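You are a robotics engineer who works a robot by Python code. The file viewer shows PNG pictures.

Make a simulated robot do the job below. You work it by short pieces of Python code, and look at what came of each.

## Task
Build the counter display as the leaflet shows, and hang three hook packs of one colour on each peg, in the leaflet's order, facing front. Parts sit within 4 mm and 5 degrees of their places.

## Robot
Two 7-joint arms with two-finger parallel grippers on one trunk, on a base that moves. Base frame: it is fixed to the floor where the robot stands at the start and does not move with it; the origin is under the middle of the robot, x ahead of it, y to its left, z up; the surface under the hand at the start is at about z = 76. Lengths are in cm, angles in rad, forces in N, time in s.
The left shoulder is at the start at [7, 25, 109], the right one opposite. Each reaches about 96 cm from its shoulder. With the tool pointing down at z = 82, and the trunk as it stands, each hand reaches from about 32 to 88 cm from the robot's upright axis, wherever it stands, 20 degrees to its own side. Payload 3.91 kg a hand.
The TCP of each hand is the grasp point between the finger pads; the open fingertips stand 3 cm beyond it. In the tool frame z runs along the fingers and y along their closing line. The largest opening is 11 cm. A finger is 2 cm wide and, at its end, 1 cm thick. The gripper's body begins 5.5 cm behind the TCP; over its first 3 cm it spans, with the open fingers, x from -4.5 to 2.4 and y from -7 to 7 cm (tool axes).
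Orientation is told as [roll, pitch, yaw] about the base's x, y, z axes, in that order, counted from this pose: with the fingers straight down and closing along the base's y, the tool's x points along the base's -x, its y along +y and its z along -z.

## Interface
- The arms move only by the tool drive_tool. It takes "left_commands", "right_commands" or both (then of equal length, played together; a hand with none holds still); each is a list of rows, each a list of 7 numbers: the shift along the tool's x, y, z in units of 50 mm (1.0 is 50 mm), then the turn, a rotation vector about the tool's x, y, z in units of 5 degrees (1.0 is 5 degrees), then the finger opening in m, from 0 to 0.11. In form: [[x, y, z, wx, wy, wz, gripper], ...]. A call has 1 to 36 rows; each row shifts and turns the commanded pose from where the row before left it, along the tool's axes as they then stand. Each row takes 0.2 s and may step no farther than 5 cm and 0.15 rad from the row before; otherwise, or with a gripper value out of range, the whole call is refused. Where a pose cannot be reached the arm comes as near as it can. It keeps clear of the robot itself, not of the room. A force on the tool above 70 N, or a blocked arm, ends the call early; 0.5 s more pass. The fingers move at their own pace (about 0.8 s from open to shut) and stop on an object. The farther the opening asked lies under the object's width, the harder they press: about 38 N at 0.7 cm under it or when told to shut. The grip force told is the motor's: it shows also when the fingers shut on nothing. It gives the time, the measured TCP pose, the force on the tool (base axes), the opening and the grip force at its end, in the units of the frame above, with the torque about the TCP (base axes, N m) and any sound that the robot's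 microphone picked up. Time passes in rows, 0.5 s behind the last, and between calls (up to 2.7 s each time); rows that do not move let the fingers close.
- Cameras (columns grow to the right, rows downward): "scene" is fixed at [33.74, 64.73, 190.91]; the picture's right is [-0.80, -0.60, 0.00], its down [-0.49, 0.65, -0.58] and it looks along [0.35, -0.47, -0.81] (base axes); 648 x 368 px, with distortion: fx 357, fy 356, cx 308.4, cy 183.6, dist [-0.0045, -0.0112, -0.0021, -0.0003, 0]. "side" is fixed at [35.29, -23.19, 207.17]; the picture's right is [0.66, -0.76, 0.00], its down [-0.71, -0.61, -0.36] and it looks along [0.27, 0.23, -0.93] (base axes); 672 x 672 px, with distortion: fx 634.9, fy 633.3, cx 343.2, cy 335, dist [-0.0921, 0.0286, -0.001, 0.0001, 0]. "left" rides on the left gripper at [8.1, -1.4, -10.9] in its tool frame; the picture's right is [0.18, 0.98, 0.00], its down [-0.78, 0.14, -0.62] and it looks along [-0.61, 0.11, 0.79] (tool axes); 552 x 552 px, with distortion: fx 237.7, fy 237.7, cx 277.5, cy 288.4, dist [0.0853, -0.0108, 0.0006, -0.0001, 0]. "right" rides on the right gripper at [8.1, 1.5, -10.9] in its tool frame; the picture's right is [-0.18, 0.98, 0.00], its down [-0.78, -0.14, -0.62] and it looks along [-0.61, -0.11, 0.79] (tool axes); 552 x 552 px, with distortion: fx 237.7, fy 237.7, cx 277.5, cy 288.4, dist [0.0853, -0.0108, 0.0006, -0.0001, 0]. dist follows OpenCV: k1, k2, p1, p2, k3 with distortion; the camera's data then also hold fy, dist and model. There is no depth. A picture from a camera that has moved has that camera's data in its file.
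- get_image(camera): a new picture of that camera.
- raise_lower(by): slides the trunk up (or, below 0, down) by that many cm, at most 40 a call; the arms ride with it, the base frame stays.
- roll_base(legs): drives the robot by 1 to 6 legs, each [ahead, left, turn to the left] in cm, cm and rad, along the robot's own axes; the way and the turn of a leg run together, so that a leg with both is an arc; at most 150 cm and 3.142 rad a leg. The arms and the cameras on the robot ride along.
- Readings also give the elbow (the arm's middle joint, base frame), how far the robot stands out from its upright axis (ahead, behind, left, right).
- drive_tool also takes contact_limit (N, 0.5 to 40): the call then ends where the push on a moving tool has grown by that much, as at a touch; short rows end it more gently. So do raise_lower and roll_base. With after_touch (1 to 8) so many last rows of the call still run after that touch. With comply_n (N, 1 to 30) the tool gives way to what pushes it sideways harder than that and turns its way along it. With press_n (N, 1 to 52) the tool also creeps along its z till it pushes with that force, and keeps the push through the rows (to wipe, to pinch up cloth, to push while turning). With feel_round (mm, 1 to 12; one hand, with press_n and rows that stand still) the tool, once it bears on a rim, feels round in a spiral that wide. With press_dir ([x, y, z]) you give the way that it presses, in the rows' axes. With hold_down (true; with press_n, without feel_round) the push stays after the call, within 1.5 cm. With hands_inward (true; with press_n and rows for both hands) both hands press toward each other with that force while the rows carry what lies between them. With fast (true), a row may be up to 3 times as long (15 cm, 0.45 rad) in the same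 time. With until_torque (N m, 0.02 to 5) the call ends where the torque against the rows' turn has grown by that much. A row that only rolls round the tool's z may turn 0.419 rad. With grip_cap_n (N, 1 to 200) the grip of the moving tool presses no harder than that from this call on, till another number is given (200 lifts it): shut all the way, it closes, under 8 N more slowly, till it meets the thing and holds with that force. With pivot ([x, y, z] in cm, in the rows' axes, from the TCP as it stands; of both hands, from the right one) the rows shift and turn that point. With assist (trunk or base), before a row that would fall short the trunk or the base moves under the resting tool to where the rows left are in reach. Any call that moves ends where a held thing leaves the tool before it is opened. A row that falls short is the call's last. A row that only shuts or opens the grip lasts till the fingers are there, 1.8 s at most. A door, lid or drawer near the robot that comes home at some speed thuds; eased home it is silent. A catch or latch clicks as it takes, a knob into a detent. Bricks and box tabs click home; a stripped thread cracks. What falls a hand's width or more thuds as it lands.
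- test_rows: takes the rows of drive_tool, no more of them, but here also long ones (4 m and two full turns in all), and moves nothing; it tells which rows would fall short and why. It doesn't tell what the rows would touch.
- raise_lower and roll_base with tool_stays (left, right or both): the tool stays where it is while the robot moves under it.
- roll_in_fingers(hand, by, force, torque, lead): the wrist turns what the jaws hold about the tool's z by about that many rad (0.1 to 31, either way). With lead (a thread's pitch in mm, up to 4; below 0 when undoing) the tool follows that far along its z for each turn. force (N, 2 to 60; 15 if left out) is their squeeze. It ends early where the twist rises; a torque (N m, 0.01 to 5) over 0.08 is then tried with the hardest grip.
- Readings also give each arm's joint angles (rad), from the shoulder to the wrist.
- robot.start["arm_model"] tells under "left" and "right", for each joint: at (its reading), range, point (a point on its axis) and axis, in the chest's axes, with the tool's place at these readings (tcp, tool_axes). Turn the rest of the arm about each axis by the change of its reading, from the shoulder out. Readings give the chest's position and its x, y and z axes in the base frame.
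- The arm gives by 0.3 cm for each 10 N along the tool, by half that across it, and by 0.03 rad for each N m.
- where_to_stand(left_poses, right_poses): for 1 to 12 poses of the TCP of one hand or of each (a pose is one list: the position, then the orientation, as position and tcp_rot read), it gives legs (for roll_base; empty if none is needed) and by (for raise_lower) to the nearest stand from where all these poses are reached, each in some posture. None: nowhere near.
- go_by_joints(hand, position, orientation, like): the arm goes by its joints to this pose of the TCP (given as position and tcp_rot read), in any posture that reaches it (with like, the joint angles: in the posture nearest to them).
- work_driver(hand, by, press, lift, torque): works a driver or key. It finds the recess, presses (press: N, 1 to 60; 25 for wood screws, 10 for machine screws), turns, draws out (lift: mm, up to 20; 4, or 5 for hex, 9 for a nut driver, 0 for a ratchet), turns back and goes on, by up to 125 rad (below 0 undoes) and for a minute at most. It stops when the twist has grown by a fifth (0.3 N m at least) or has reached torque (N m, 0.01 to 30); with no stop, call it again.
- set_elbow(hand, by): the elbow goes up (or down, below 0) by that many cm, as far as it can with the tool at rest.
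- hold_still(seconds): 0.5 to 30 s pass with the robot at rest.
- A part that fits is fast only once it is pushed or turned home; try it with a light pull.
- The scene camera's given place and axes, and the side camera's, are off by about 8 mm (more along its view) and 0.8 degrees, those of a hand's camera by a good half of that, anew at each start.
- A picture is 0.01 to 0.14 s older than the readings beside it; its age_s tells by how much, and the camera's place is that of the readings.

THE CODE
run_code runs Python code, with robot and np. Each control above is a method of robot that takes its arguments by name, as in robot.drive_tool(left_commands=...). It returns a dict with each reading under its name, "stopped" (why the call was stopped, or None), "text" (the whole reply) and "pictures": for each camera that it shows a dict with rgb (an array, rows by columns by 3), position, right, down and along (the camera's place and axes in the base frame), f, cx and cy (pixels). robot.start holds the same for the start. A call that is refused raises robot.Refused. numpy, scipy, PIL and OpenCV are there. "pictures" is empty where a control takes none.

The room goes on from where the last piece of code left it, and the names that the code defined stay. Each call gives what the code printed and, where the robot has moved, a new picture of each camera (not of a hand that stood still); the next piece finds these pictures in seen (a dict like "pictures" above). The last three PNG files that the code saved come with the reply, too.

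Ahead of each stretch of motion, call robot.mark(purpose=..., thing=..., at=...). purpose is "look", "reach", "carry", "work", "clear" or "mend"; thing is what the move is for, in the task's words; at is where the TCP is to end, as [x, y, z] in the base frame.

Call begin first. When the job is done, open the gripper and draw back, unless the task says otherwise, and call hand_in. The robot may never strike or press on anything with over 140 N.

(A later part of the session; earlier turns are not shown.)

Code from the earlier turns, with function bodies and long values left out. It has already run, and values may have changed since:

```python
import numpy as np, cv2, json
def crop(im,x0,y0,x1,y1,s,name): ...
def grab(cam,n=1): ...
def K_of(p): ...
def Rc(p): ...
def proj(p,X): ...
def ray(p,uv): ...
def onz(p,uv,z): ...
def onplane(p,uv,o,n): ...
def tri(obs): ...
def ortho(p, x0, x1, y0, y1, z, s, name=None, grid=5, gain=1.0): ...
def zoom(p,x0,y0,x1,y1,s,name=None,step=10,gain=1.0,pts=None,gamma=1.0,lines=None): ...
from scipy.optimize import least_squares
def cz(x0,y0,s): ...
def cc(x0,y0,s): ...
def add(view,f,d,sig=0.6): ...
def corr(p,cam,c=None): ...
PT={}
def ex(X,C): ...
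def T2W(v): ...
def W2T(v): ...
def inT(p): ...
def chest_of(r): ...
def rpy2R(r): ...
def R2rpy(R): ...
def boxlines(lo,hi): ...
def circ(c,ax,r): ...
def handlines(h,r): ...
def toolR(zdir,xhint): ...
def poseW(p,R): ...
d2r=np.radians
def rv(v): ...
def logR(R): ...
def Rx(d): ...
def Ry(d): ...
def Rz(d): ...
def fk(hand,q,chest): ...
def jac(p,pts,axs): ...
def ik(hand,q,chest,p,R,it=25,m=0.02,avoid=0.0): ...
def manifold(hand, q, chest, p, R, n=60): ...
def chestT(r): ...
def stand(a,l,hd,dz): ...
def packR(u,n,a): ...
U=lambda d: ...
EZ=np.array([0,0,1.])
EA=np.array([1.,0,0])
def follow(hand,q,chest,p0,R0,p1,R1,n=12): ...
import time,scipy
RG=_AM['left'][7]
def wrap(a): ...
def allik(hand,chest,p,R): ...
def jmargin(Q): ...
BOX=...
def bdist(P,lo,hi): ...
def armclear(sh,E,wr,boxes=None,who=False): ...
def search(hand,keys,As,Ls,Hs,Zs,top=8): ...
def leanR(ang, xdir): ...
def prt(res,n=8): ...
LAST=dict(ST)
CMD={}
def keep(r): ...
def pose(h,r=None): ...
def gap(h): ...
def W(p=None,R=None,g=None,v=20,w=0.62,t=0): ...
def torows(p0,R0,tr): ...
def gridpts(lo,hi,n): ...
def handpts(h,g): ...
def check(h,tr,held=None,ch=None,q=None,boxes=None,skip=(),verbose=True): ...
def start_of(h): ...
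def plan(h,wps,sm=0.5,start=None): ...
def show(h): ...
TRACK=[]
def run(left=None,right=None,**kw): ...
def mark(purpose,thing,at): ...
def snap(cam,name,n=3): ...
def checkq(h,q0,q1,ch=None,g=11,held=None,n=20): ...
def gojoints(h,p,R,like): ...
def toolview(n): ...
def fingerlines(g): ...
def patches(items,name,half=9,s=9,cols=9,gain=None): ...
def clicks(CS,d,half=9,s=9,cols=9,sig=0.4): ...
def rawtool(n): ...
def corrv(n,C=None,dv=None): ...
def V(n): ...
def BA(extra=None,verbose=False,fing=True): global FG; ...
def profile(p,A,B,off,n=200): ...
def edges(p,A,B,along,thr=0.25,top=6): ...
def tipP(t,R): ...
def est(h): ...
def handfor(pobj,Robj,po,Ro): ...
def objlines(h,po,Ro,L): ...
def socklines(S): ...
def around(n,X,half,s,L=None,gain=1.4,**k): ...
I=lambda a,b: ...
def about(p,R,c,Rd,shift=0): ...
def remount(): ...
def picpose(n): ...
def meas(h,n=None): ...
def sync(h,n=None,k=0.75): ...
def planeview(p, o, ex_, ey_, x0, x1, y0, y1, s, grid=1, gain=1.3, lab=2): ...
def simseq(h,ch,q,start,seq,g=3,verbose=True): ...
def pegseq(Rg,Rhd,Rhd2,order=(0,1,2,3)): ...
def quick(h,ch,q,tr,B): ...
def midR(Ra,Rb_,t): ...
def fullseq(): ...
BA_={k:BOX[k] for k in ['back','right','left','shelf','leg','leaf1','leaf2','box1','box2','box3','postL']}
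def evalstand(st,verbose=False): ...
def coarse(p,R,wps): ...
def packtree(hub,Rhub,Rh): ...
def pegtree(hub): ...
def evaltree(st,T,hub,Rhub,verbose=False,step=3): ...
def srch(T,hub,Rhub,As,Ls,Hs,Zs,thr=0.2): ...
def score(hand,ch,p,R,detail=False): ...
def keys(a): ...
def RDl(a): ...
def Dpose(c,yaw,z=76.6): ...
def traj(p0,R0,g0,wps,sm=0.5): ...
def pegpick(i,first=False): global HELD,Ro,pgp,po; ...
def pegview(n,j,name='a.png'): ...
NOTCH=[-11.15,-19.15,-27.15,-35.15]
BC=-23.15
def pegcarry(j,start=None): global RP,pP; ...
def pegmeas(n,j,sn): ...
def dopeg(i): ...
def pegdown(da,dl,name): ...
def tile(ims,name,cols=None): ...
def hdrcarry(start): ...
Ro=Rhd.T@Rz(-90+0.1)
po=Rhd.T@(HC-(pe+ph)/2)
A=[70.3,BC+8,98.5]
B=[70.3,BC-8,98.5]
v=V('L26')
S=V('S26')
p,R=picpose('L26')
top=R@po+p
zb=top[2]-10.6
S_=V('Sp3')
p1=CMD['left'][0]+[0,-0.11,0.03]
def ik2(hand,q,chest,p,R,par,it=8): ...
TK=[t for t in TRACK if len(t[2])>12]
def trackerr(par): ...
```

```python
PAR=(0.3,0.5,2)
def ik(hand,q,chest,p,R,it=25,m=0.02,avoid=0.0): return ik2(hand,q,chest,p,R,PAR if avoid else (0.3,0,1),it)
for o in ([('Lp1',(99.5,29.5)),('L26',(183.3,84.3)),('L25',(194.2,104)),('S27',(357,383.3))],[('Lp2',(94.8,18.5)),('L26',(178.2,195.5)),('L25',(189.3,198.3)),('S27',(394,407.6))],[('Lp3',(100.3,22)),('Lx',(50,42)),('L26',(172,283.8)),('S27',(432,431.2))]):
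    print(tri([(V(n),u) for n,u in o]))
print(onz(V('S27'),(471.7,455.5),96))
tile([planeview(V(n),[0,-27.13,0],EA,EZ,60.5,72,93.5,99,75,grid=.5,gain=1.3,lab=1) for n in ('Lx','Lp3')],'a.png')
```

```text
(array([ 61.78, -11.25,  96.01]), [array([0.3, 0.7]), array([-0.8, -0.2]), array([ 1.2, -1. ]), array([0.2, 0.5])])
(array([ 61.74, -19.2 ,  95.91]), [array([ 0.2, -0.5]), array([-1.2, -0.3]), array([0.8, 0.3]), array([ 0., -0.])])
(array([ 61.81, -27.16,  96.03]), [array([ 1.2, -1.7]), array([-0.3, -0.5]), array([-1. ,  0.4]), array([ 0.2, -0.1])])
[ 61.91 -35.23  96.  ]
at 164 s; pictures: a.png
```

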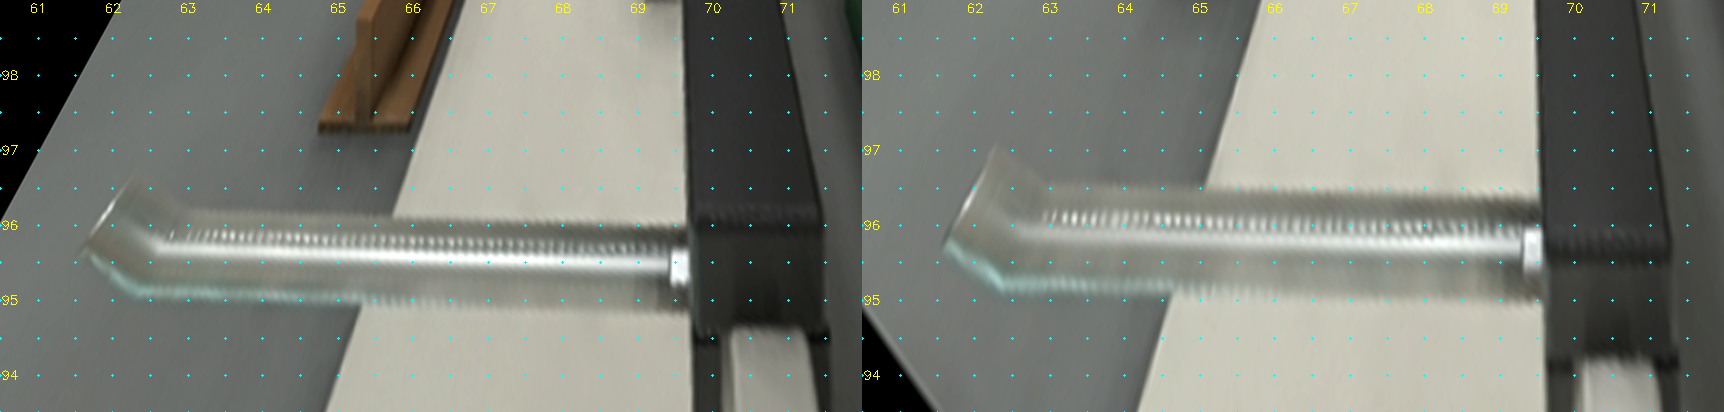

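```python
from scipy.interpolate import CubicSpline
for k in ['hdr','stackA','stackB','stackC','stackD']: BOX.pop(k,None)
BOX['hrack']=([64.3,-51.3,76],[83.4,-47,81.1]); BOX['sign']=([70,-34.3,97],[70.6,-12,105.4])
TIPS=np.array([[61.8,-11.23,96.02],[61.8,-19.2,95.98],[61.82,-27.16,96.02],[61.88,-35.22,96.02]])
for k in ['a_h','a_hl','a_hr','a_bl','a_br','s_h','s_hl','s_hr','s_bl','s_br','r_h','r_hl','r_hr','r_bl','r_br']: print(k,W2T(PT[k]),end='; ')
def cardpose(k):
    c=[W2T(PT[k+x]) for x in ('_hl','_hr','_bl','_br')]; u=(c[0]+c[1]-c[2]-c[3])[:2]; return np.mean(c,0)[:2],np.degrees(np.arctan2(u[1],u[0]))
STK={'A':cardpose('a'),'B':cardpose('s'),'C':cardpose('r'),'D':(np.array([90.2,17.6]),90.)}; print(STK)
LEFTN={'A':3,'B':3,'C':3,'D':3}; HUNG=[0,0,0,0]
AG={'A':8,'B':26,'C':26,'D':26}; SG={'A':6.0,'B':4.3,'C':4.3,'D':4.3}
def packframe(u,n): return np.stack([u,np.cross(n,u),n],1)   # x toward the header, z front
def stackpack(k,n=None):
    c,yaw=STK[k]; n=n or LEFTN[k]; return np.array([*c,76.2+2.315*(n-1)])+4.8*U(yaw),packframe(U(yaw),EZ)
def hangR(tilt=0): return Ry(-tilt)@packframe(EZ,-EA)   # tilt>0: top leans toward me
PACKPTS=np.vstack([gridpts([-10.9,-3.5,0],[1.3,3.5,0],(4,3,1)),gridpts([-9.8,-2.5,2.25],[-2.6,2.5,2.25],(2,2,1))])
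def grip_of(k):
    R=packR(EA,EZ,AG[k]); p=tipP([-SG[k],0,0.35+np.sin(d2r(AG[k]))],R); return R.T@(-p),R.T   # pack pose in the tool frame
def room(LEFTN,HUNG,skip=None):
    B={k:v for k,v in BOX.items() if not k.startswith('peg') and k not in('leaf3','leaf4','rack','hrack','lid','sockL','sockR')}
    B['leaf3']=BOX['leaf3']
    for k,(c,yaw) in STK.items():
        n=LEFTN[k]-(k==skip)
        if n>0:
            P=gridpts([-6.1,-3.5,0],[6.1,3.5,0],(2,2,1))@Rz(yaw).T; B['stack'+k]=([*(c+P[:,:2].min(0)),76],[*(c+P[:,:2].max(0)),76.1+2.32*n])
    for j in range(4):
        B['peg%d'%j]=([61.6,NOTCH[j]-.3,95],[71,NOTCH[j]+.3,96.3])
        if HUNG[j]: B['hung%d'%j]=([68.1-2.5*HUNG[j],NOTCH[j]-3.6,84.3],[70.5,NOTCH[j]+3.6,96.8])
    return B
def jplan(q0,pg,Rg_,B,held=None,g=6.8,N=9,ch=None,clr=2.0):
    ch=ch or chestT(LAST); q0=np.array(q0); Q,E,sh=allik('left',ch,pg,Rg_)
    q1=Q[(np.linalg.norm(Q-q0,axis=1)+6*np.maximum(0,0.4-jmargin(Q))).argmin()]
    HP=np.vstack([gridpts([-1,-g/2-1,3],[1,g/2+1,3],(2,2,1)),gridpts([-2.4,-4.9,-5.5],[2.4,4.9,-5.5],(2,2,1)),[[-4.5,0,-6],[-4.5,0,-11]],np.array([8.8,-1.5,-11.8])+gridpts([-1.8]*3,[1.8]*3,(2,2,2))]+([held] if held is not None else []))
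    LO=np.array([b[0] for b in B.values()],float); HI=np.array([b[1] for b in B.values()],float); tt=np.linspace(0,1,5)[:,None]; rad=np.concatenate([np.zeros(len(HP)),[6.5,6.5],np.linspace(6.5,4.2,5)])
    def term(q):
        p,R,pts,axs=fk('left',q,ch); P=np.vstack([HP@R.T+p,pts[1]+(pts[3]-pts[1])*np.array([[.6],[.8]]),pts[3]+(pts[5]-pts[3])*tt])
        d=np.maximum(LO-P[:,None],P[:,None]-HI); d=(np.linalg.norm(np.maximum(d,0),axis=-1)+np.minimum(d.max(-1),0)).min(1)-rad
        M=np.minimum(q-RG[:,0],RG[:,1]-q); M[3]=min(q[3]-0.3,(RG[3,1]-q[3])*1.3)
        v=np.linalg.svd(jac(p,pts,axs))[2][-1]
        return p,R,np.concatenate([0.5*np.maximum(0,clr-d),3*np.maximum(0,0.42-M)]),v
    cache={}
    def T_(q):
        k=q.tobytes()
        if k not in cache: cache[k]=term(q)
        return cache[k]
    def f(x):
        Qs=np.vstack([q0,x.reshape(-1,7)]); T=[T_(q) for q in Qs]; dQ=np.diff(Qs,axis=0); P=np.array([t[0] for t in T]); r=[dQ.ravel(),2*np.diff(dQ,axis=0).ravel(),np.diff(P,axis=0).ravel()/35,np.diff(P,2,axis=0).ravel()/15]
        r+=[t[2] for t in T[1:-1]]+[T[-1][2][-7:]*1.5,(T[-1][0]-pg)*3,logR(T[-1][1]@Rg_.T)*60]
        vs=[T[i][3]+T[i+1][3]*np.sign(T[i][3]@T[i+1][3]) for i in range(N)]; r.append(np.array([3*(v@d)*np.sign(v[np.abs(v).argmax()]) for v,d in zip(vs,dQ)]))
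        return np.concatenate(r)
    s=least_squares(f,np.linspace(q0,q1,N+1)[1:].ravel(),max_nfev=25,xtol=1e-3,ftol=1e-3)
    Qs=np.vstack([q0,s.x.reshape(-1,7)]); cs=CubicSpline(np.arange(N+1),Qs,bc_type='natural'); ts=np.linspace(0,1,2*N+1)
    ps=[fk('left',cs(t*N),ch)[:2] for t in ts]; return ps,Qs
def jwps(start,q0,pg,Rg_,B,held=None,g=None,v=21,**k):
    ps,Qs=jplan(q0,pg,Rg_,B,held,**k); d0=start[0]-ps[0][0]; d1=pg-ps[-1][0]; w0=logR(start[1]@ps[0][1].T); w1=logR(Rg_@ps[-1][1].T); n=len(ps)-1
    return [W(p+d0*(1-i/n)+d1*i/n,rv(w0*(1-i/n)+w1*i/n)@R,g,v=v,w=0.68) for i,(p,R) in enumerate(ps) if i>0]
def simq(q,tr,ch=None):
    ch=ch or chestT(LAST); q=np.array(q)
    for p,R,g in tr: q=ik('left',q,ch,p,R,avoid=1,it=8)[0]
    return q
SLOT=[68.05,65.6,63.15]
def rodz(a): return float(np.interp(a,[60,61.85,62.6,69.6],[96.75,96.02,95.6,95.4]))
def get_traj(k,start,q,lead,LEFTN,HUNG):
    # lead: waypoints that clear the last thing; then over to stack k and down to the grip
    ph_,Rp_=stackpack(k,LEFTN[k]); po,Ro=grip_of(k); pg,Rg_=handfor(ph_,Rp_,po,Ro); pre=pg+[0,0,4.5]
    t=traj(*start,6.8,lead); qq=simq(q,t)
    return lead+jwps(t[-1][:2],qq,pre,Rg_,room(LEFTN,HUNG),g=6.8)+[W(pg+[0,0,1.8],v=12),W(pg,v=6)]
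def tilt_of(k): return -10 if k=='A' else -3
def put_traj(k,j,start,q,po,Ro,LEFTN,HUNG):
    lead=[W(start[0]+[0,0,3],g=0,v=10)]; t=traj(*start,0,lead); qq=simq(q,t)
    pP,RP=handfor(TIPS[j]+[-1.3,0,0.35],hangR(tilt_of(k)),po,Ro)
    return lead+jwps(t[-1][:2],qq,pP+[-1.2,1.0,0],RP,room(LEFTN,HUNG,k),held=PACKPTS@Ro.T+po,g=0)+[W(pP,v=8)]
ORDER=[('D',3,'green'),('C',2,'red'),('B',1,'silver'),('A',0,'gold'),('B',3,'green'),('A',2,'red'),('C',1,'silver'),('D',0,'gold'),('C',3,'green'),('D',2,'red'),('A',1,'silver'),('B',0,'gold')]
def simall(n0=0,n1=12):
    LN=dict(LEFTN); HU=list(HUNG); st=CMD['left']; q=np.array(LAST['left_joint angles']); lead=[W(st[0]+[0,-1.5,5],g=3,v=12)]
    for k,j,col in ORDER[n0:n1]:
        tr=traj(*st,6.8,get_traj(k,st,q,lead,LN,HU)); B=room(LN,HU,k); B.pop('table'); print('get',k,end=' '); q=check('left',tr,q=q,boxes=B); st=tr[-1][:2]
        po,Ro=grip_of(k); tr=traj(*st,0,put_traj(k,j,st,q,po,Ro,LN,HU)); LN[k]-=1; tr=[(p,R,4.9) for p,R,g in tr]
        print('put',j,end=' '); q=check('left',tr[1:],PACKPTS@Ro.T+po,q=q,boxes=B); st=tr[-1][:2]
        a=SLOT[HU[j]]; pf,Rf=handfor([a,NOTCH[j],rodz(a)],hangR(-4 if k=='A' else 4),po,Ro); tr=traj(*st,4.9,[W(pf,Rf,v=5)]); q=simq(q,tr); st=tr[-1][:2]; HU[j]+=1
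        lead=[W(st[0]+[-3,0,0.3],g=6.8,v=12),W([min(st[0][0]-3.5,56.0),st[0][1]+1,st[0][2]+1.5])]
t0=time.time(); simall(0,4); print(time.time()-t0)
```

```text
a_h [91.84 39.04 80.66]; a_hl [93.71 42.31 80.69]; a_hr [92.59 35.32 80.67]; a_bl [81.6  44.37 80.68]; a_br [80.46 37.39 80.69]; s_h [50.42 30.03 80.89]; s_hl [51.77 33.58 80.7 ]; s_hr [51.79 26.6  80.7 ]; s_bl [39.6  33.53 80.69]; s_br [39.62 26.55 80.68]; r_h [56.3  14.57 80.76]; r_hl [56.83 18.29 80.68]; r_hr [58.33 11.45 80.73]; r_bl [44.92 15.64 80.71]; r_br [46.42  8.81 80.71]; {'A': (array([87.09, 39.85]), np.float64(-9.687381577841197)), 'B': (array([45.69, 30.07]), np.float64(0.2520742610946378)), 'C': (array([51.63, 13.55]), np.float64(12.52623974920766)), 'D': (array([90.2, 17.6]), 90.0)}
get D left rows 25 ikerr 0.01 jm 0.29 q [ 0.7   1.39 -2.    1.07  0.16  0.63  0.84] elbow [ 73.  27. 134.] | near: ['body/shelf -0.8@9', 'fing/shelf -0.7@6', 'fing/sign -0.2@5', 'arm/shelf 0.1@13', 'fing/stackD 0.3@24', 'body/leaf1 0.3@7', 'body/sign 0.3@9']
put 3 left rows 39 ikerr 0.01 jm 0.33 q [ 0.08  0.03 -0.75  1.62  2.15  1.66  1.52] elbow [ 42.   2. 101.] | near: ['arm/postL -4.1@15', 'arm/peg0 -1.9@18', 'arm/shelf -0.5@10', 'fing/xbar -0.4@15', 'fing/peg3 -0.3@20', 'fing/peg2 -0.3@16', 'body/xbar -0.2@16']
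get C left rows 48 ikerr 0.02 jm 0.01 q [ 0.83  1.41 -2.31  1.94  1.37 -0.25 -1.66] elbow [ 73.  27. 135.] | near: ['fing/hung3 -0.2@1', 'body/peg0 0.1@26', 'fing/stackC 0.3@47', 'fing/postR 1.2@0', 'fing/peg2 1.2@18', 'body/peg3 1.3@0', 'cam/box3 1.4@26']
put 2 left rows 28 ikerr 0.02 jm 0.27 q [-0.07  0.17 -0.75  1.82 -0.99 -1.67 -1.61] elbow [ 43.  10. 102.] | near: ['held/box2 0.8@7', 'held/box3 0.8@7', 'held/peg2 0.9@22', 'held/box4 1.4@14', 'held/stackC 1.6@0', 'held/box1 1.7@5', 'fing/stackC 1.8@0']
get B left rows 32 ikerr 0.02 jm 0.35 q [-0.59  1.48 -1.16  1.85  1.41 -0.13 -2.15] elbow [ 68.  33. 136.] | near: ['body/stackC -2.2@17', 'fing/box4 -1.5@12', 'fing/box3 -1.4@14', 'fing/stackC -1.2@18', 'body/holder -1.1@16', 'body/box4 -1.1@14', 'body/box3 -1.1@14']
put 1 left rows 34 ikerr 0.02 jm 0.11 q [-0.42  0.   -0.42  1.98 -1.21 -1.31 -1.74] elbow [ 29.  16. 104.] | near: ['fing/holder -1.4@18', 'held/box1 -1.2@16', 'held/box3 -1.1@19', 'held/box2 -0.9@16', 'held/box5 -0.8@18', 'fing/box1 -0.8@17', 'held/box4 -0.7@17']
get A left rows 40 ikerr 0.00 jm 0.44 q [ 0.06  1.42 -1.46  0.89 -0.46  0.68 -0.5 ] elbow [ 70.  30. 133.] | near: ['body/div -2.5@26', 'body/box5 -2.0@15', 'fing/box5 -2.0@14', 'body/holder -1.4@19', 'cam/holder -1.3@20', 'body/spare -1.0@28', 'cam/spare -0.8@24']
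put 0 left rows 30 ikerr 0.01 jm 0.23 q [-0.27  0.5  -0.89  1.94 -1.12 -1.76 -1.3 ] elbow [ 48.  23. 106.] | near: ['body/div -2.5@8', 'body/stackC -2.2@18', 'fing/holder -1.4@21', 'body/holder -1.4@19', 'held/holder -1.2@20', 'body/spare -1.1@10', 'fing/box5 -1.0@22']
6.157003879547119
at 164 s; pictures: none, as the robot has not moved
```

```python
chC=chestT(LAST); print(chC[0],np.array(LAST['left_joint angles']))
def keypose(k,n):
    ph_,Rp_=stackpack(k,n); return handfor(ph_,Rp_,*grip_of(k))
def hangpose(k,hole,tilt): return handfor(hole,hangR(tilt),*grip_of(k))
for dz in (0,-8):
    ch=(chC[0]+[0,0,dz],chC[1]); print('dz',dz)
    for nm,(p,R) in [(k,keypose(k,2)) for k in 'ABCD']+[('h%d'%j,hangpose('B',TIPS[j]+[-1.5,0,.4],-3)) for j in (0,3)]+[('f%d'%j,hangpose('B',[68,NOTCH[j],95.4],4)) for j in (0,3)]:
        Q,E,sh=allik('left',ch,p,R); cl=armclear(sh,E,p-19*R[:,2],BA_); ok=(jmargin(Q)>0.25)&(cl>2)&(Q[:,1]<1.57)&(Q[:,5]<0)
        Q,E=Q[ok],E[ok]; o=np.argsort(Q[:,2]); print(nm,len(Q))
        for i in (o[np.linspace(0,len(o)-1,min(4,len(o))).astype(int)] if len(o) else []): print('    ',Q[i],np.round(E[i]))
```

```text
[ 16.05  -5.44 141.14] [ 1.37  0.83 -1.78  1.78  1.48 -1.67  0.3 ]
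dz 0
A 28
     [-0.09  1.35 -1.23  0.81  2.57 -0.71  2.68] [ 69.  31. 131.]
     [-0.07  0.61  1.25  0.81  0.18 -1.49  2.51] [ 57.  23. 110.]
     [ 0.28  0.6   1.78  0.81 -0.51 -1.44  2.2 ] [ 63.  15. 110.]
     [ 0.61  0.73  2.31  0.81 -1.18 -1.21  1.98] [ 71.  12. 117.]
B 7
     [ 0.27  1.41 -2.1   1.79  1.27 -0.02 -1.92] [ 70.  30. 133.]
     [-0.59  1.42 -1.13  1.79  1.47 -0.16 -2.22] [ 67.  34. 134.]
     [ 0.31 -0.12  2.14  1.79 -0.63 -1.66  1.88] [ 44.  -5. 103.]
     [ 0.41 -0.04  2.26  1.79 -0.73 -1.57  1.77] [ 49.  -6. 104.]
C 17
     [ 0.73  1.35 -2.23  1.88  1.4  -0.22 -1.68] [ 73.  26. 133.]
     [-0.7   1.28 -0.56  1.88  1.34 -0.58 -1.87] [ 64.  35. 130.]
     [-0.85  0.42  0.33  1.88  0.93 -1.44 -2.32] [ 36.  36. 116.]
     [-0.66  0.05  0.61  1.88  0.63 -1.75 -2.63] [ 27.  26. 109.]
D 37
     [-0.27  1.26 -0.61  0.99  2.55 -0.69 -1.91] [ 67.  31. 128.]
     [-0.35  0.79  0.42  0.99  1.46 -1.15 -1.65] [ 57.  30. 115.]
     [ 0.05  0.46  1.13  0.99  0.58 -1.58 -1.92] [ 56.  16. 106.]
     [ 0.56  0.42  1.85  0.99 -0.37 -1.64 -2.41] [ 65.   3. 110.]
h0 11
     [-0.33  0.51 -0.77  2.1  -0.95 -1.71 -1.43] [ 47.  25. 107.]
     [-0.48  0.33 -0.57  2.1  -1.07 -1.51 -1.55] [ 38.  26. 106.]
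     [-0.58  0.14 -0.4   2.1  -1.17 -1.3  -1.66] [ 30.  24. 107.]
     [-0.67 -0.14 -0.2   2.1  -1.27 -1.   -1.77] [ 20.  19. 109.]
h3 5
     [ 0.14  0.08 -0.83  1.62 -0.92 -1.73 -1.58] [ 45.   1. 102.]
     [ 0.09  0.04 -0.77  1.62 -0.98 -1.68 -1.61] [ 43.   2. 101.]
     [ 0.05 -0.01 -0.7   1.62 -1.04 -1.62 -1.65] [ 41.   2. 101.]
     [-0.02 -0.1  -0.58  1.62 -1.15 -1.51 -1.71] [ 36.   2. 101.]
f0 14
     [-0.12  0.7  -0.91  1.98 -0.81 -1.74 -1.25] [ 57.  23. 109.]
     [-0.34  0.49 -0.57  1.98 -1.   -1.5  -1.43] [ 46.  25. 107.]
     [-0.47  0.24 -0.31  1.98 -1.15 -1.23 -1.58] [ 36.  24. 106.]
     [-0.53 -0.11 -0.05  1.98 -1.3  -0.88 -1.73] [ 24.  17. 106.]
f3 10
     [ 0.32  0.25 -0.98  1.51 -0.76 -1.74 -1.41] [ 54.   1. 104.]
     [ 0.18  0.14 -0.76  1.51 -0.96 -1.6  -1.53] [ 48.   2. 102.]
     [ 0.08  0.01 -0.55  1.51 -1.14 -1.43 -1.62] [ 42.   1. 101.]
     [ 0.   -0.15 -0.36  1.51 -1.31 -1.26 -1.69] [ 35.  -0. 102.]
dz -8
A 21
     [-0.35  0.67  1.05  1.07  0.58 -1.64  2.73] [ 53.  30. 104.]
     [-0.06  0.58  1.34  1.07  0.1  -1.73  2.47] [ 56.  22. 101.]
     [ 0.29  0.56  1.68  1.07 -0.46 -1.68  2.16] [ 63.  13. 102.]
     [ 0.64  0.64  2.02  1.07 -0.99 -1.46  1.92] [ 70.   8. 108.]
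B 2
     [ 0.45 -0.02  2.23  2.   -0.79 -1.74  1.64] [50. -6. 96.]
     [ 0.5   0.02  2.28  2.   -0.84 -1.68  1.59] [53. -7. 97.]
C 3
     [-0.89  0.32  0.51  2.1   0.93 -1.68 -2.32] [ 32.  36. 108.]
     [-0.85  0.25  0.55  2.1   0.89 -1.74 -2.37] [ 30.  34. 106.]
     [ 0.88 -0.14  2.26  2.1  -1.   -1.57  1.96] [ 56. -20. 107.]
D 25
     [-0.88  1.42 -0.04  1.24  2.61 -0.65 -1.84] [ 68.  34. 128.]
     [-0.7   1.04  0.37  1.24  1.81 -0.99 -1.51] [ 59.  37. 117.]
     [-0.39  0.71  0.71  1.24  1.25 -1.4  -1.53] [ 54.  30. 105.]
     [-0.03  0.47  1.09  1.24  0.68 -1.74 -1.76] [54. 18. 98.]
h0 0
h3 0
f0 12
     [-0.24  0.65 -0.69  2.2  -0.88 -1.74 -1.5 ] [ 53.  25. 101.]
     [-0.39  0.47 -0.48  2.2  -0.99 -1.54 -1.65] [45. 26. 99.]
     [-0.5   0.19 -0.26  2.2  -1.1  -1.26 -1.81] [34. 23. 98.]
     [-0.55 -0.11 -0.08  2.2  -1.17 -0.97 -1.96] [24. 17. 98.]
f3 0
at 164 s; pictures: none, as the robot has not moved
```

```python
def lin(poses,step=3.0,astep=0.12):
    out=[]
    for (p0,R0),(p1,R1) in zip(poses[:-1],poses[1:]):
        w=logR(R1@R0.T); n=max(1,int(np.ceil(max(np.linalg.norm(p1-p0)/step,np.linalg.norm(w)/astep))))
        out+=[(p0+(p1-p0)*t,rv(w*t)@R0) for t in np.linspace(0,1,n+1)[1:]]
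    return out
def walk(ch,q,path,B=None):
    jm=9;E=0;cl=99;L=0;jw=0
    for p,R in path:
        q2,e,pts=ik2('left',q,ch,p,R,PAR,5); L+=np.linalg.norm(q2-q); q=q2; E=max(E,e); M=np.minimum(q-RG[:,0],RG[:,1]-q)
        if M.min()<jm: jm=M.min(); jw=M.argmin()+1
        cl=min(cl,armclear(pts[1],pts[3],pts[5],B or BA_)[0])
        if E>1: break
    return q,jm,int(jw),E,cl,L
def entry(a=57.5,l=-2,z=98,tilt=-22): return hangpose('B',[a,l,z],tilt)
def tree(Ep):
    T={}
    for j in (0,3): T['h%d'%j]=lin([Ep,hangpose('B',TIPS[j]+[-2.5,1,.4],-3),hangpose('B',[68,NOTCH[j],95.4],4)])
    for k in 'ABCD':
        p,R=keypose(k,1); up=p+[0,0,13]; mid=(Ep[0]+up)/2+[0,0,1]
        T[k]=lin([Ep,(mid,midR(Ep[1],R,.6)),(up,R),(p,R)])
    return T
def evaltree2(ch,T,Ep,verbose=False):
    Q,E,sh=allik('left',ch,*Ep); Q=Q[(jmargin(Q)>0.22)&(Q[:,1]<1.57)&(Q[:,5]<0)&(Q[:,2]<0.8)]; best=(-9,None,None)
    for q0 in Q[::2]:
        o={}; m=9
        for n,t in T.items():
            o[n]=walk(ch,q0,t); m=min(m,min(o[n][1],o[n][4]/5)-o[n][3])
            if m<best[0]: break
        if m>best[0]: best=(m,q0,o)
    if verbose and best[1] is not None:
        print('q0',best[1])
        for n,x in best[2].items(): print('  ',n,x[0],'jm %.2f j%d err %.1f cl %.1f len %.1f'%x[1:])
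    return best
Ep=entry(); T=tree(Ep); evaltree2(chC,T,Ep,True); t0=time.time(); res=[]
for a in (4,10,16):
  for l in (-17,-11,-5,2):
    for hd in (-50,-40,-30,-20):
      for dz in (24,32,40):
        ch=stand(a,l,hd,dz)
        if min(score('left',ch,*t[-1]) for t in T.values())<0.15: continue
        b=evaltree2(ch,T,Ep)
        if b[1] is not None: res.append((round(float(b[0]),2),(a,l,hd,dz),{n:(round(float(x[1]),2),x[2]) for n,x in b[2].items()}))
res.sort(key=lambda r:-r[0]); print(time.time()-t0)
for r in res[:12]: print(r)
```

```text
2.0718133449554443
(-1.57, (16, 2, -40, 32), {'h0': (0.3, 6), 'h3': (0.24, 2), 'A': (0.01, 7), 'B': (0.01, 1), 'C': (0.12, 4), 'D': (0.21, 4)})
(-3.66, (16, 2, -30, 32), {'h0': (0.27, 6), 'h3': (0.15, 2), 'A': (0.01, 7), 'B': (0.1, 4), 'C': (0.2, 4), 'D': (0.27, 6)})
at 164 s; pictures: none, as the robot has not moved
```

```python
rng=np.random.default_rng(0)
def mk(x):
    st=x[:4]; ea,el,ez,et,ey=x[4:9]
    p,R=handfor([ea,el,ez],Rz(ey)@hangR(et),*grip_of('B')); return stand(*st),(p,R)
def tree(Ep,ks='BCD'):
    T={}
    for j in (0,3): T['h%d'%j]=lin([Ep,hangpose('B',TIPS[j]+[-2.2,1,.4],-8),hangpose('B',[68,NOTCH[j],95.4],2)],4,0.16)
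    for k in ks:
        p,R=keypose(k,1); up=p+[0,0,11]
        T[k]=lin([Ep,(up,R),(p,R)],4,0.16)
    return T
def val(x,ks='BCD',verbose=False):
    ch,Ep=mk(x); b=evaltree2(ch,tree(Ep,ks),Ep,verbose); return b[0]
LOx=np.array([-5,-18,-55,16,54,-6,96,-45,-25]); HIx=np.array([22,10,-15,41,58.5,4,103,-5,15])
def cem(ks,x0,sig,secs):
    t0=time.time(); pop=[(val(np.array(x0,float),ks),np.array(x0,float))]
    while time.time()-t0<secs:
        pop.sort(key=lambda a:-a[0]); pop=pop[:8]; b=pop[rng.integers(len(pop))][1]
        x=np.clip(b+rng.normal(size=9)*sig*rng.choice([.3,.6,1]),LOx,HIx); pop.append((val(x,ks),x))
    pop.sort(key=lambda a:-a[0]); return pop
sig=np.array([4,4,5,4,1.5,3,2,8,8.])
for ag in (26,33):
    for k in 'BCD': AG[k]=ag
    pop=cem('BCD',[14,0,-32,32,57.5,-3,97,-20,-5],sig,25); print(ag,pop[0][0],pop[0][1]); val(pop[0][1],'BCD',True)
```

```text
26 0.227251608847121 [ 14.44  -0.7  -27.81  34.44  57.76  -1.98  96.01 -11.14 -13.9 ]
q0 [ 0.25  0.73 -1.45  2.09 -0.59 -1.54 -1.38]
   h0 [ 0.39  0.42 -1.34  1.67 -0.65 -1.62 -1.32] jm 0.25 j6 err 0.0 cl 7.3 len 0.7
   h3 [ 0.6  -0.17 -1.33  0.93 -0.59 -1.49 -1.31] jm 0.23 j2 err 0.0 cl 8.5 len 1.7
   B [ 0.23  1.22 -1.47  1.7   1.32 -0.76 -2.22] jm 0.24 j4 err 0.0 cl 14.5 len 2.9
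   C [ 0.27  0.96 -1.22  1.64  1.28 -1.   -1.92] jm 0.31 j4 err 0.0 cl 14.0 len 2.6
   D [ 0.58  0.67 -0.75  0.52  1.66 -1.   -1.72] jm 0.41 j4 err 0.0 cl 5.2 len 3.7
33 0.26442049188324207 [ 15.5    0.89 -32.99  36.35  58.23  -3.37  96.   -18.21 -10.49]
q0 [ 0.15  0.68 -1.24  2.11 -0.32 -1.58 -1.46]
   h0 [ 0.3   0.44 -1.22  1.7  -0.57 -1.6  -1.35] jm 0.27 j6 err 0.0 cl 9.9 len 0.7
   h3 [ 0.58 -0.12 -1.23  0.97 -0.51 -1.49 -1.34] jm 0.28 j2 err 0.0 cl 11.0 len 1.6
   B [-0.02  1.16 -1.2   1.6   1.45 -0.83 -2.35] jm 0.28 j4 err 0.0 cl 16.8 len 2.9
   C [ 0.06  0.91 -0.97  1.55  1.37 -1.07 -2.06] jm 0.34 j4 err 0.0 cl 14.4 len 2.5
   D [ 0.43  0.69 -0.51  0.48  1.75 -1.02 -1.88] jm 0.40 j4 err 0.0 cl 5.2 len 3.7
at 164 s; pictures: none, as the robot has not moved
```

```python
for k in 'BCD': AG[k]=30
x0=np.array([16,1,-31,34,58,-3,96.3,-15,-10.]); ch,Ep=mk(x0); b=evaltree2(ch,tree(Ep),Ep,True); qE=b[1]
A0=STK['A']
for yaw,ag,c in ((A0[1],8,A0[0]),(A0[1],15,A0[0]-[5,0]),(30,15,A0[0]-[3,0]),(60,26,A0[0]-[3,0]),(90,30,A0[0]-[2,0]),(135,30,A0[0]),(170,30,A0[0])):
    STK['A']=(c,yaw); AG['A']=ag
    for n in (1,3):
        p,R=keypose('A',n); up=p+[0,0,8]; print(yaw,ag,n,'direct',[np.round(x,2) for x in walk(ch,qE,lin([Ep,(up,R),(p,R)]))])
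STK['A']=A0; AG['A']=8
p,R=keypose('A',1); Q,E,sh=allik('left',ch,p,R); ok=(jmargin(Q)>0.15)&(Q[:,1]<1.57)
for q,e in list(zip(Q[ok],E[ok]))[::4]: print(q,np.round(e))
```

```text
q0 [ 0.15  0.65 -1.28  2.14 -0.46 -1.64 -1.48]
   h0 [ 0.31  0.41 -1.23  1.72 -0.63 -1.63 -1.39] jm 0.23 j6 err 0.0 cl 8.8 len 0.7
   h3 [ 0.57 -0.16 -1.24  0.99 -0.58 -1.52 -1.37] jm 0.24 j2 err 0.0 cl 9.7 len 1.6
   B [-0.03  1.2  -1.18  1.71  1.34 -0.83 -2.24] jm 0.20 j4 err 0.0 cl 15.0 len 2.9
   C [ 0.05  0.92 -0.93  1.66  1.26 -1.11 -1.96] jm 0.28 j4 err 0.0 cl 15.1 len 2.5
   D [ 0.38  0.72 -0.48  0.7   1.58 -1.02 -1.67] jm 0.36 j4 err 0.0 cl 5.2 len 3.5
-9.687381577841197 8 1 direct [array([ 0.67,  1.25, -1.43,  1.06,  1.7 , -0.95, -2.99]), np.float64(0.01), np.int64(7), np.float64(3.11), np.float64(7.02), np.float64(3.78)]
-9.687381577841197 8 3 direct [array([ 0.49,  1.28, -1.24,  1.03,  1.68, -0.96, -2.99]), np.float64(0.01), np.int64(7), np.float64(10.08), np.float64(6.46), np.float64(3.86)]
-9.687381577841197 15 1 direct [array([ 0.52,  1.22, -1.3 ,  1.06,  1.67, -1.04, -2.99]), np.float64(0.01), np.int64(7), np.float64(2.96), np.float64(8.88), np.float64(3.75)]
-9.687381577841197 15 3 direct [array([ 0.15,  1.13, -0.69,  1.05,  1.4 , -1.19, -2.99]), np.float64(0.01), np.int64(7), np.float64(5.03), np.float64(8.88), np.float64(4.1)]
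30 15 1 direct [array([ 0.38,  0.98, -0.92,  0.7 ,  1.69, -1.1 , -2.65]), np.float64(0.33), np.int64(4), np.float64(0.01), np.float64(7.42), np.float64(3.95)]
30 15 3 direct [array([ 0.33,  1.11, -0.89,  0.91,  1.69, -1.12, -2.54]), np.float64(0.31), np.int64(4), np.float64(0.01), np.float64(7.42), np.float64(3.8)]
60 26 1 direct [array([ 0.43,  0.88, -0.83,  0.36,  1.92, -1.25, -2.5 ]), np.float64(0.33), np.int64(4), np.float64(0.02), np.float64(7.09), np.float64(4.65)]
60 26 3 direct [array([ 0.31,  1.05, -0.79,  0.7 ,  1.95, -1.21, -2.33]), np.float64(0.31), np.int64(4), np.float64(0.01), np.float64(7.09), np.float64(4.36)]
90 30 1 direct [array([ 0.28,  0.94, -0.73,  0.5 ,  2.16, -1.07, -2.13]), np.float64(0.33), np.int64(4), np.float64(0.02), np.float64(10.27), np.float64(4.91)]
90 30 3 direct [array([ 0.17,  1.09, -0.71,  0.77,  2.2 , -1.01, -1.99]), np.float64(0.31), np.int64(4), np.float64(0.02), np.float64(10.27), np.float64(4.72)]
135 30 1 direct [array([-0.  ,  1.02, -0.56,  0.88,  2.13, -0.52, -1.28]), np.float64(0.35), np.int64(4), np.float64(0.02), np.float64(14.45), np.float64(4.99)]
135 30 3 direct [array([-0.09,  1.15, -0.55,  1.07,  2.12, -0.47, -1.14]), np.float64(0.32), np.int64(4), np.float64(0.02), np.float64(14.53), np.float64(5.0)]
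170 30 1 direct [array([ 1.32,  1.3 , -2.56,  1.66, -0.5 , -0.42, -2.99]), np.float64(0.01), np.int64(3), np.float64(1.99), np.float64(14.25), np.float64(3.49)]
170 30 3 direct [array([ 1.4 ,  1.38, -2.56,  1.84, -0.34, -0.51, -2.99]), np.float64(0.01), np.int64(7), np.float64(2.1), np.float64(14.42), np.float64(3.51)]
[ 1.01  0.46  2.41  0.73 -1.77 -0.91  2.22] [ 69.  20. 123.]
[ 0.91  0.38  2.12  0.73 -1.44 -1.04  2.22] [ 67.  19. 120.]
[ 0.79  0.33  1.84  0.73 -1.13 -1.17  2.26] [ 65.  18. 117.]
[ 0.67  0.32  1.55  0.73 -0.83 -1.28  2.33] [ 62.  19. 114.]
[ 0.54  0.34  1.26  0.73 -0.54 -1.36  2.44] [ 59.  22. 112.]
[ 0.43  0.39  0.97  0.73 -0.23 -1.41  2.56] [ 57.  25. 110.]
[ 0.33  0.47  0.69  0.73  0.07 -1.42  2.69] [ 56.  29. 110.]
[ 0.26  0.58  0.39  0.73  0.37 -1.39  2.82] [ 55.  33. 111.]
[ 0.22  0.72  0.01  0.73 -2.4   1.3  -0.19] [ 56.  37. 114.]
[ 0.25  0.84 -0.34  0.73 -2.1   1.2  -0.1 ] [ 57.  40. 117.]
[ 0.35  0.94 -0.75  0.73 -1.79  1.08 -0.05] [ 59.  41. 120.]
[ 0.53  1.01 -1.22  0.73 -1.48  0.95 -0.04] [ 62.  41. 124.]
[ 0.75  1.02 -1.74  0.73 -1.12  0.83 -0.08] [ 65.  39. 126.]
[ 0.95  0.97 -2.24  0.73 -0.72  0.73 -0.2 ] [ 67.  37. 128.]
[ 0.96  0.42  2.27  0.73  1.54  0.98 -0.93] [ 68.  19. 121.]
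[ 0.85  0.35  1.98  0.73  1.86  1.11 -0.91] [ 66.  18. 118.]
[ 0.73  0.32  1.69  0.73  2.16  1.22 -0.85] [ 63.  19. 115.]
[ 0.61  0.32  1.4   0.73  2.46  1.32 -0.76] [ 60.  21. 113.]
[ 0.25  0.6   0.32  0.73 -2.69  1.38 -0.3 ] [ 55.  34. 112.]
at 164 s; pictures: none, as the robot has not moved
```

```python
for k,v in BOX.items(): print(k,np.round(v,1).tolist())
print(AG,SG,STK,PAR,RG)
print(PACKPTS.shape, PACKPTS.min(0),PACKPTS.max(0))
```

```text
table [[34.0, -57.0, 70.0], [100.0, 75.0, 76.1]]
back [[99.6, -80.0, 0.0], [120.0, 90.0, 250.0]]
right [[-60.0, -80.0, 0.0], [120.0, -55.7, 250.0]]
left [[-60, 74, 0], [120, 90, 250]]
shelf [[79.2, -54.6, 107.3], [100.0, 5.9, 109.3]]
leg [[97.3, 2.8, 76.0], [100.0, 5.6, 108.0]]
leaf1 [[80.6, -40.3, 109.0], [100.0, 2.3, 114.0]]
leaf2 [[83.3, -40.3, 114.0], [100.0, 2.3, 120.0]]
leaf3 [[86.7, -40.3, 120.0], [100.0, 2.3, 128.0]]
leaf4 [[91.0, -40.3, 128.0], [100.0, 2.3, 136.0]]
box1 [[38.5, -29.6, 76.0], [43.0, -0.7, 89.3]]
box2 [[43.0, -29.6, 76.0], [46.0, -0.7, 88.4]]
box3 [[46.0, -29.6, 76.0], [49.0, -0.7, 87.0]]
box4 [[49.0, -29.6, 76.0], [52.0, -0.7, 85.5]]
box5 [[52.0, -29.6, 76.0], [56.0, -0.7, 84.1]]
div [[56.0, 22.0, 76.0], [72.5, 43.0, 81.5]]
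baubles [[56, 43, 76], [73, 74, 82]]
tray [[36.5, 42.0, 76.0], [53.0, 72.0, 82.0]]
lid [[79.3, -40.5, 76.0], [96.0, -10.4, 78.5]]
sockL [[68.4, -7.1, 76.0], [72.0, -4.1, 81.7]]
sockR [[68.6, -42.1, 76.0], [72.2, -39.1, 81.7]]
postR [[69.0, -41.7, 76.0], [71.7, -39.5, 97.0]]
postL [[68.9, -6.7, 76.0], [71.6, -4.5, 97.0]]
holder [[46.3, 0.5, 76.0], [75.0, 5.0, 78.9]]
xbar [[69.9, -42.8, 93.4], [70.8, -3.4, 97.5]]
spare [[73.9, 11.7, 76.0], [82.5, 24.9, 78.5]]
rack [[54.6, -52.6, 76.0], [58.7, -36.4, 81.1]]
rhand [[12, -47, 88], [25, -31, 118]]
peg0 [[61.6, -12.0, 94.6], [71.0, -10.4, 98.1]]
peg1 [[61.6, -20.0, 94.6], [71.0, -18.3, 98.1]]
peg2 [[61.6, -28.0, 94.6], [71.0, -26.4, 98.1]]
peg3 [[61.6, -35.9, 94.6], [71.0, -34.4, 98.1]]
hrack [[64.3, -51.3, 76.0], [83.4, -47.0, 81.1]]
sign [[70.0, -34.3, 97.0], [70.6, -12.0, 105.4]]
{'A': 8, 'B': 30, 'C': 30, 'D': 30} {'A': 6.0, 'B': 4.3, 'C': 4.3, 'D': 4.3} {'A': (array([87.09, 39.85]), np.float64(-9.687381577841197)), 'B': (array([45.69, 30.07]), np.float64(0.2520742610946378)), 'C': (array([51.63, 13.55]), np.float64(12.52623974920766)), 'D': (array([90.2, 17.6]), 90.0)} (0.3, 0.5, 2) [[-1.15  2.97]
 [-0.4   2.57]
 [-2.57  2.57]
 [ 0.03  2.51]
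 [-2.86  2.86]
 [-2.01  2.01]
 [-3.    3.  ]]
(16, 3) [-10.9  -3.5   0. ] [1.3  3.5  2.25]
at 164 s; pictures: none, as the robot has not moved
```

```python
from PIL import Image
a=snap('side','s_c0'); b=snap('scene','c_c0'); c=snap('left','l_c0')
Image.fromarray(np.uint8(a['rgb'])).resize((1344,1344),Image.LANCZOS).save('a.png')
Image.fromarray(np.uint8(b['rgb'])).resize((1296,736),Image.LANCZOS).save('b.png')
Image.fromarray(np.uint8(c['rgb'])).resize((1104,1104),Image.LANCZOS).save('c.png')
```

```text
at 164 s; pictures: a.png, b.png, c.png
```

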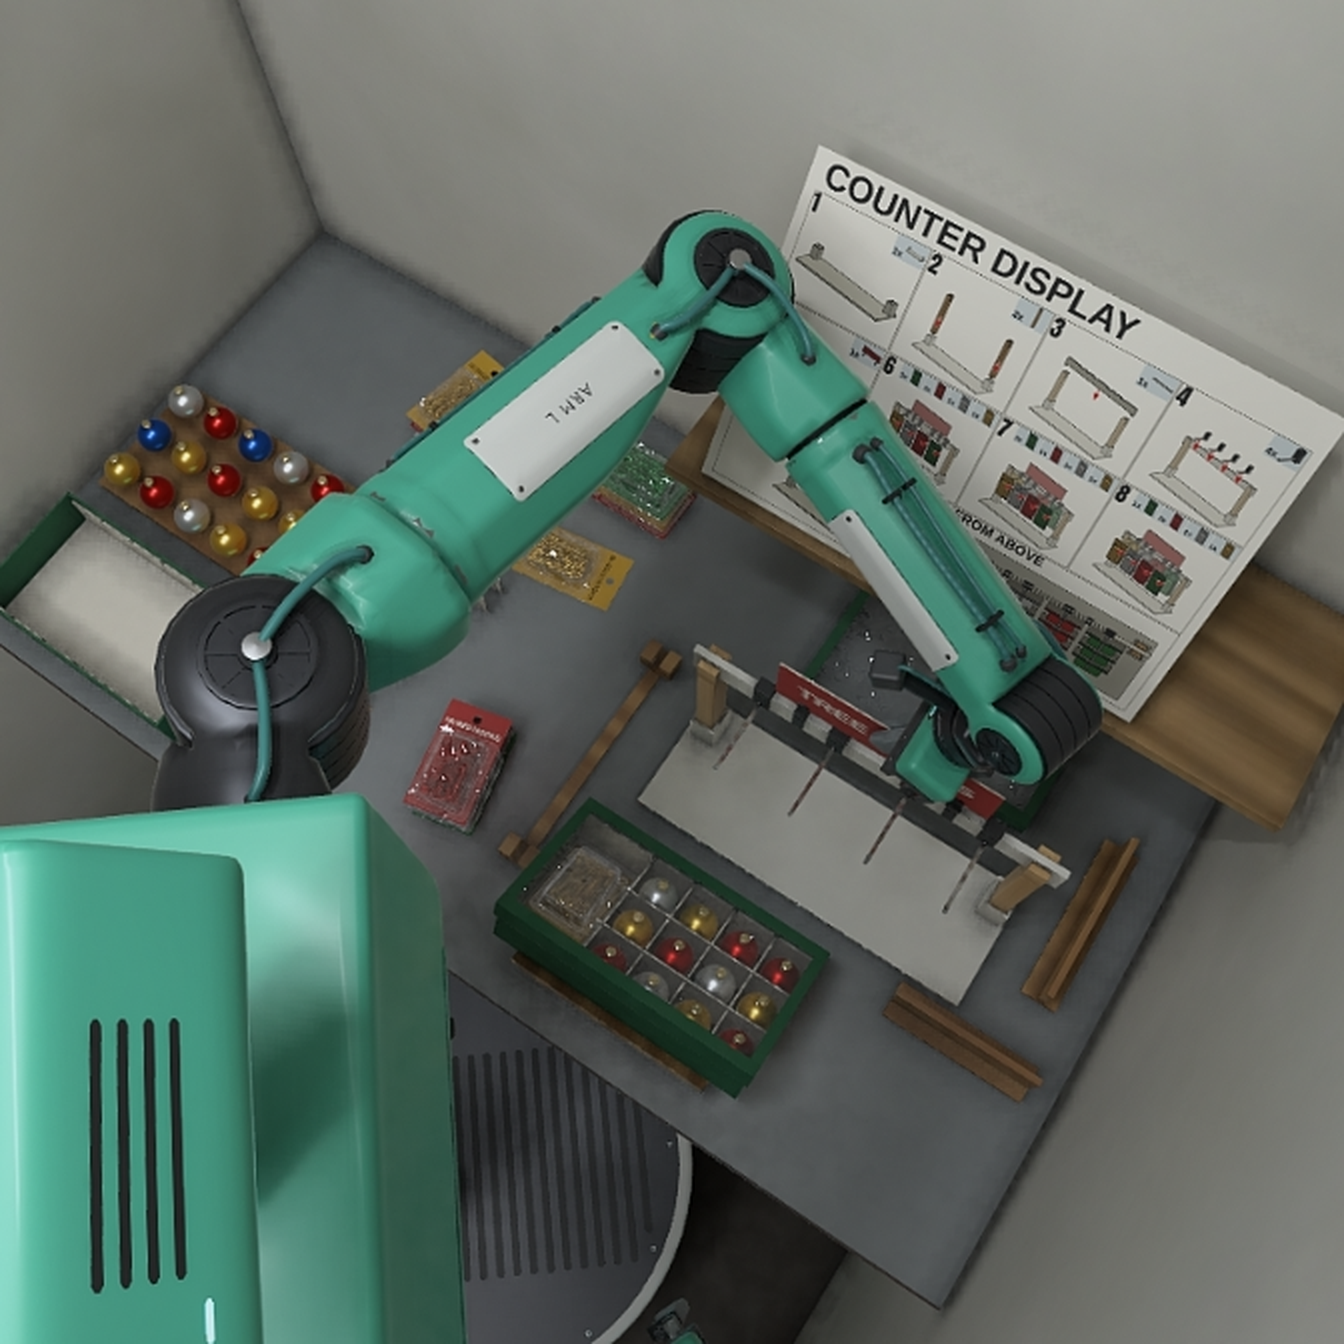

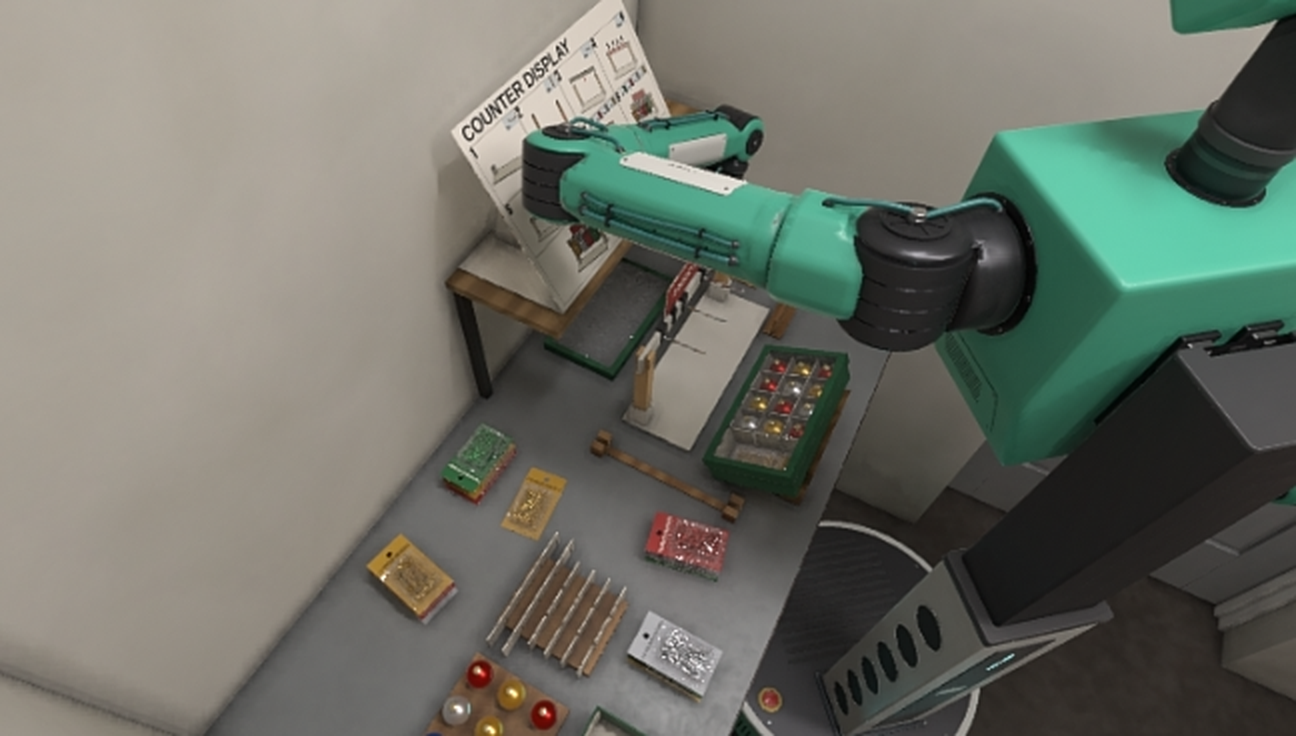

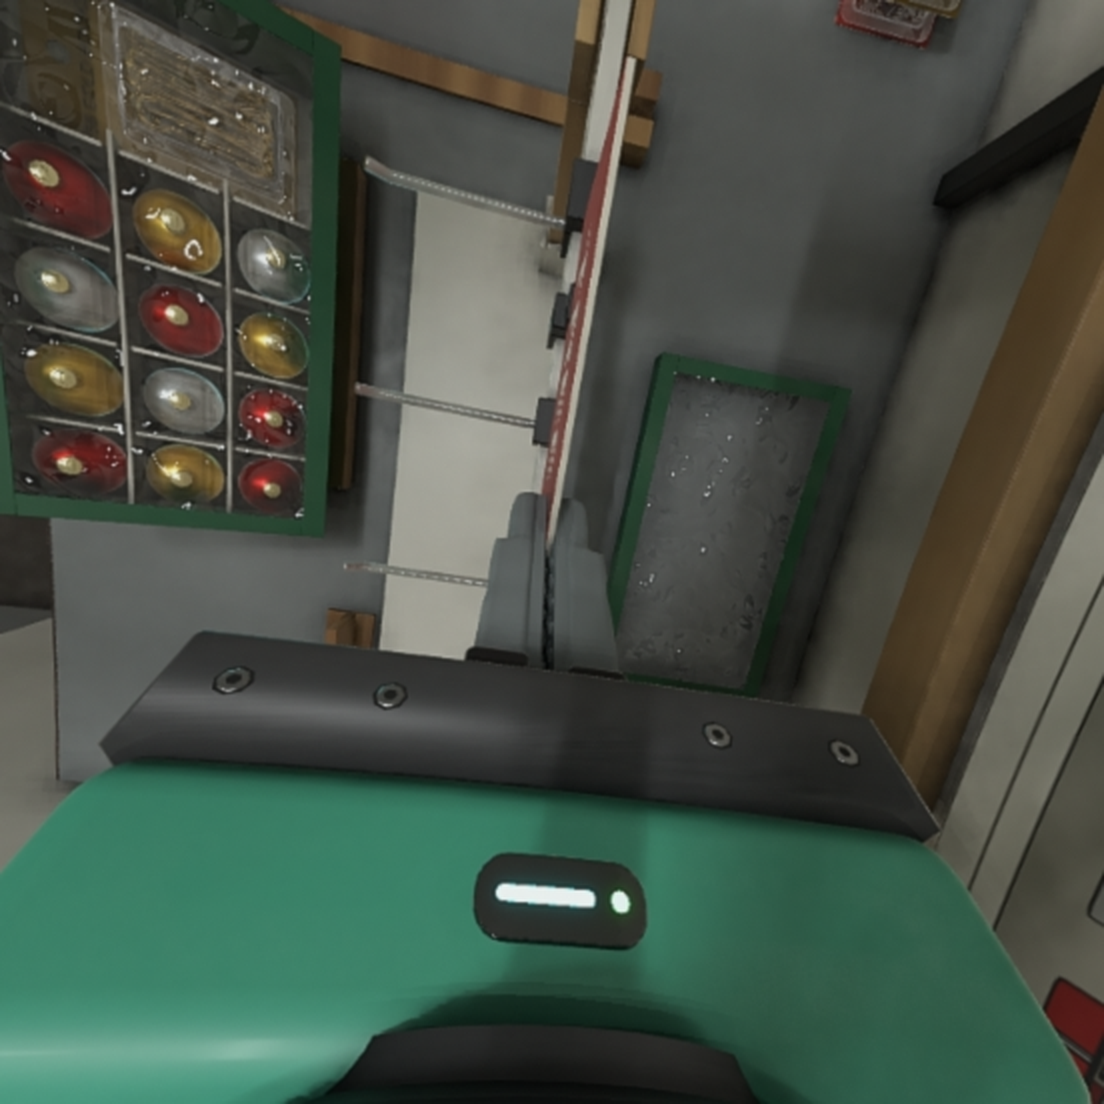

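```python
def packlines(ph,Rp):
    card=np.array([[1.3,-3.5,0],[1.3,3.5,0],[-10.9,3.5,0],[-10.9,-3.5,0],[1.3,-3.5,0]])
    t=np.linspace(0,2*np.pi,17); hole=np.stack([.435*np.cos(t),.435*np.sin(t),0*t],1)
    bl=np.array([[-2.65,-2.45,2.2],[-2.65,2.45,2.2],[-9.75,2.45,2.2],[-9.75,-2.45,2.2],[-2.65,-2.45,2.2]])
    def dens(l): return np.vstack([np.linspace(a,b,6) for a,b in zip(l[:-1],l[1:])])
    return [l@Rp.T+ph for l in (dens(card),hole,dens(bl))]
ims=[]
for k in 'DCBA':
    ph_,Rp_=stackpack(k); c=ph_-4.8*Rp_[:,0]
    ims.append(around('c_c0',c,28,8,L=packlines(ph_,Rp_)[:2]))
for k in 'DCA':
    ph_,Rp_=stackpack(k); c=ph_-4.8*Rp_[:,0]
    ims.append(around('s_c0',c,45,5,L=packlines(ph_,Rp_)[:2]))
tile(ims,'a.png',4)
```

```text
at 164 s; pictures: a.png
```

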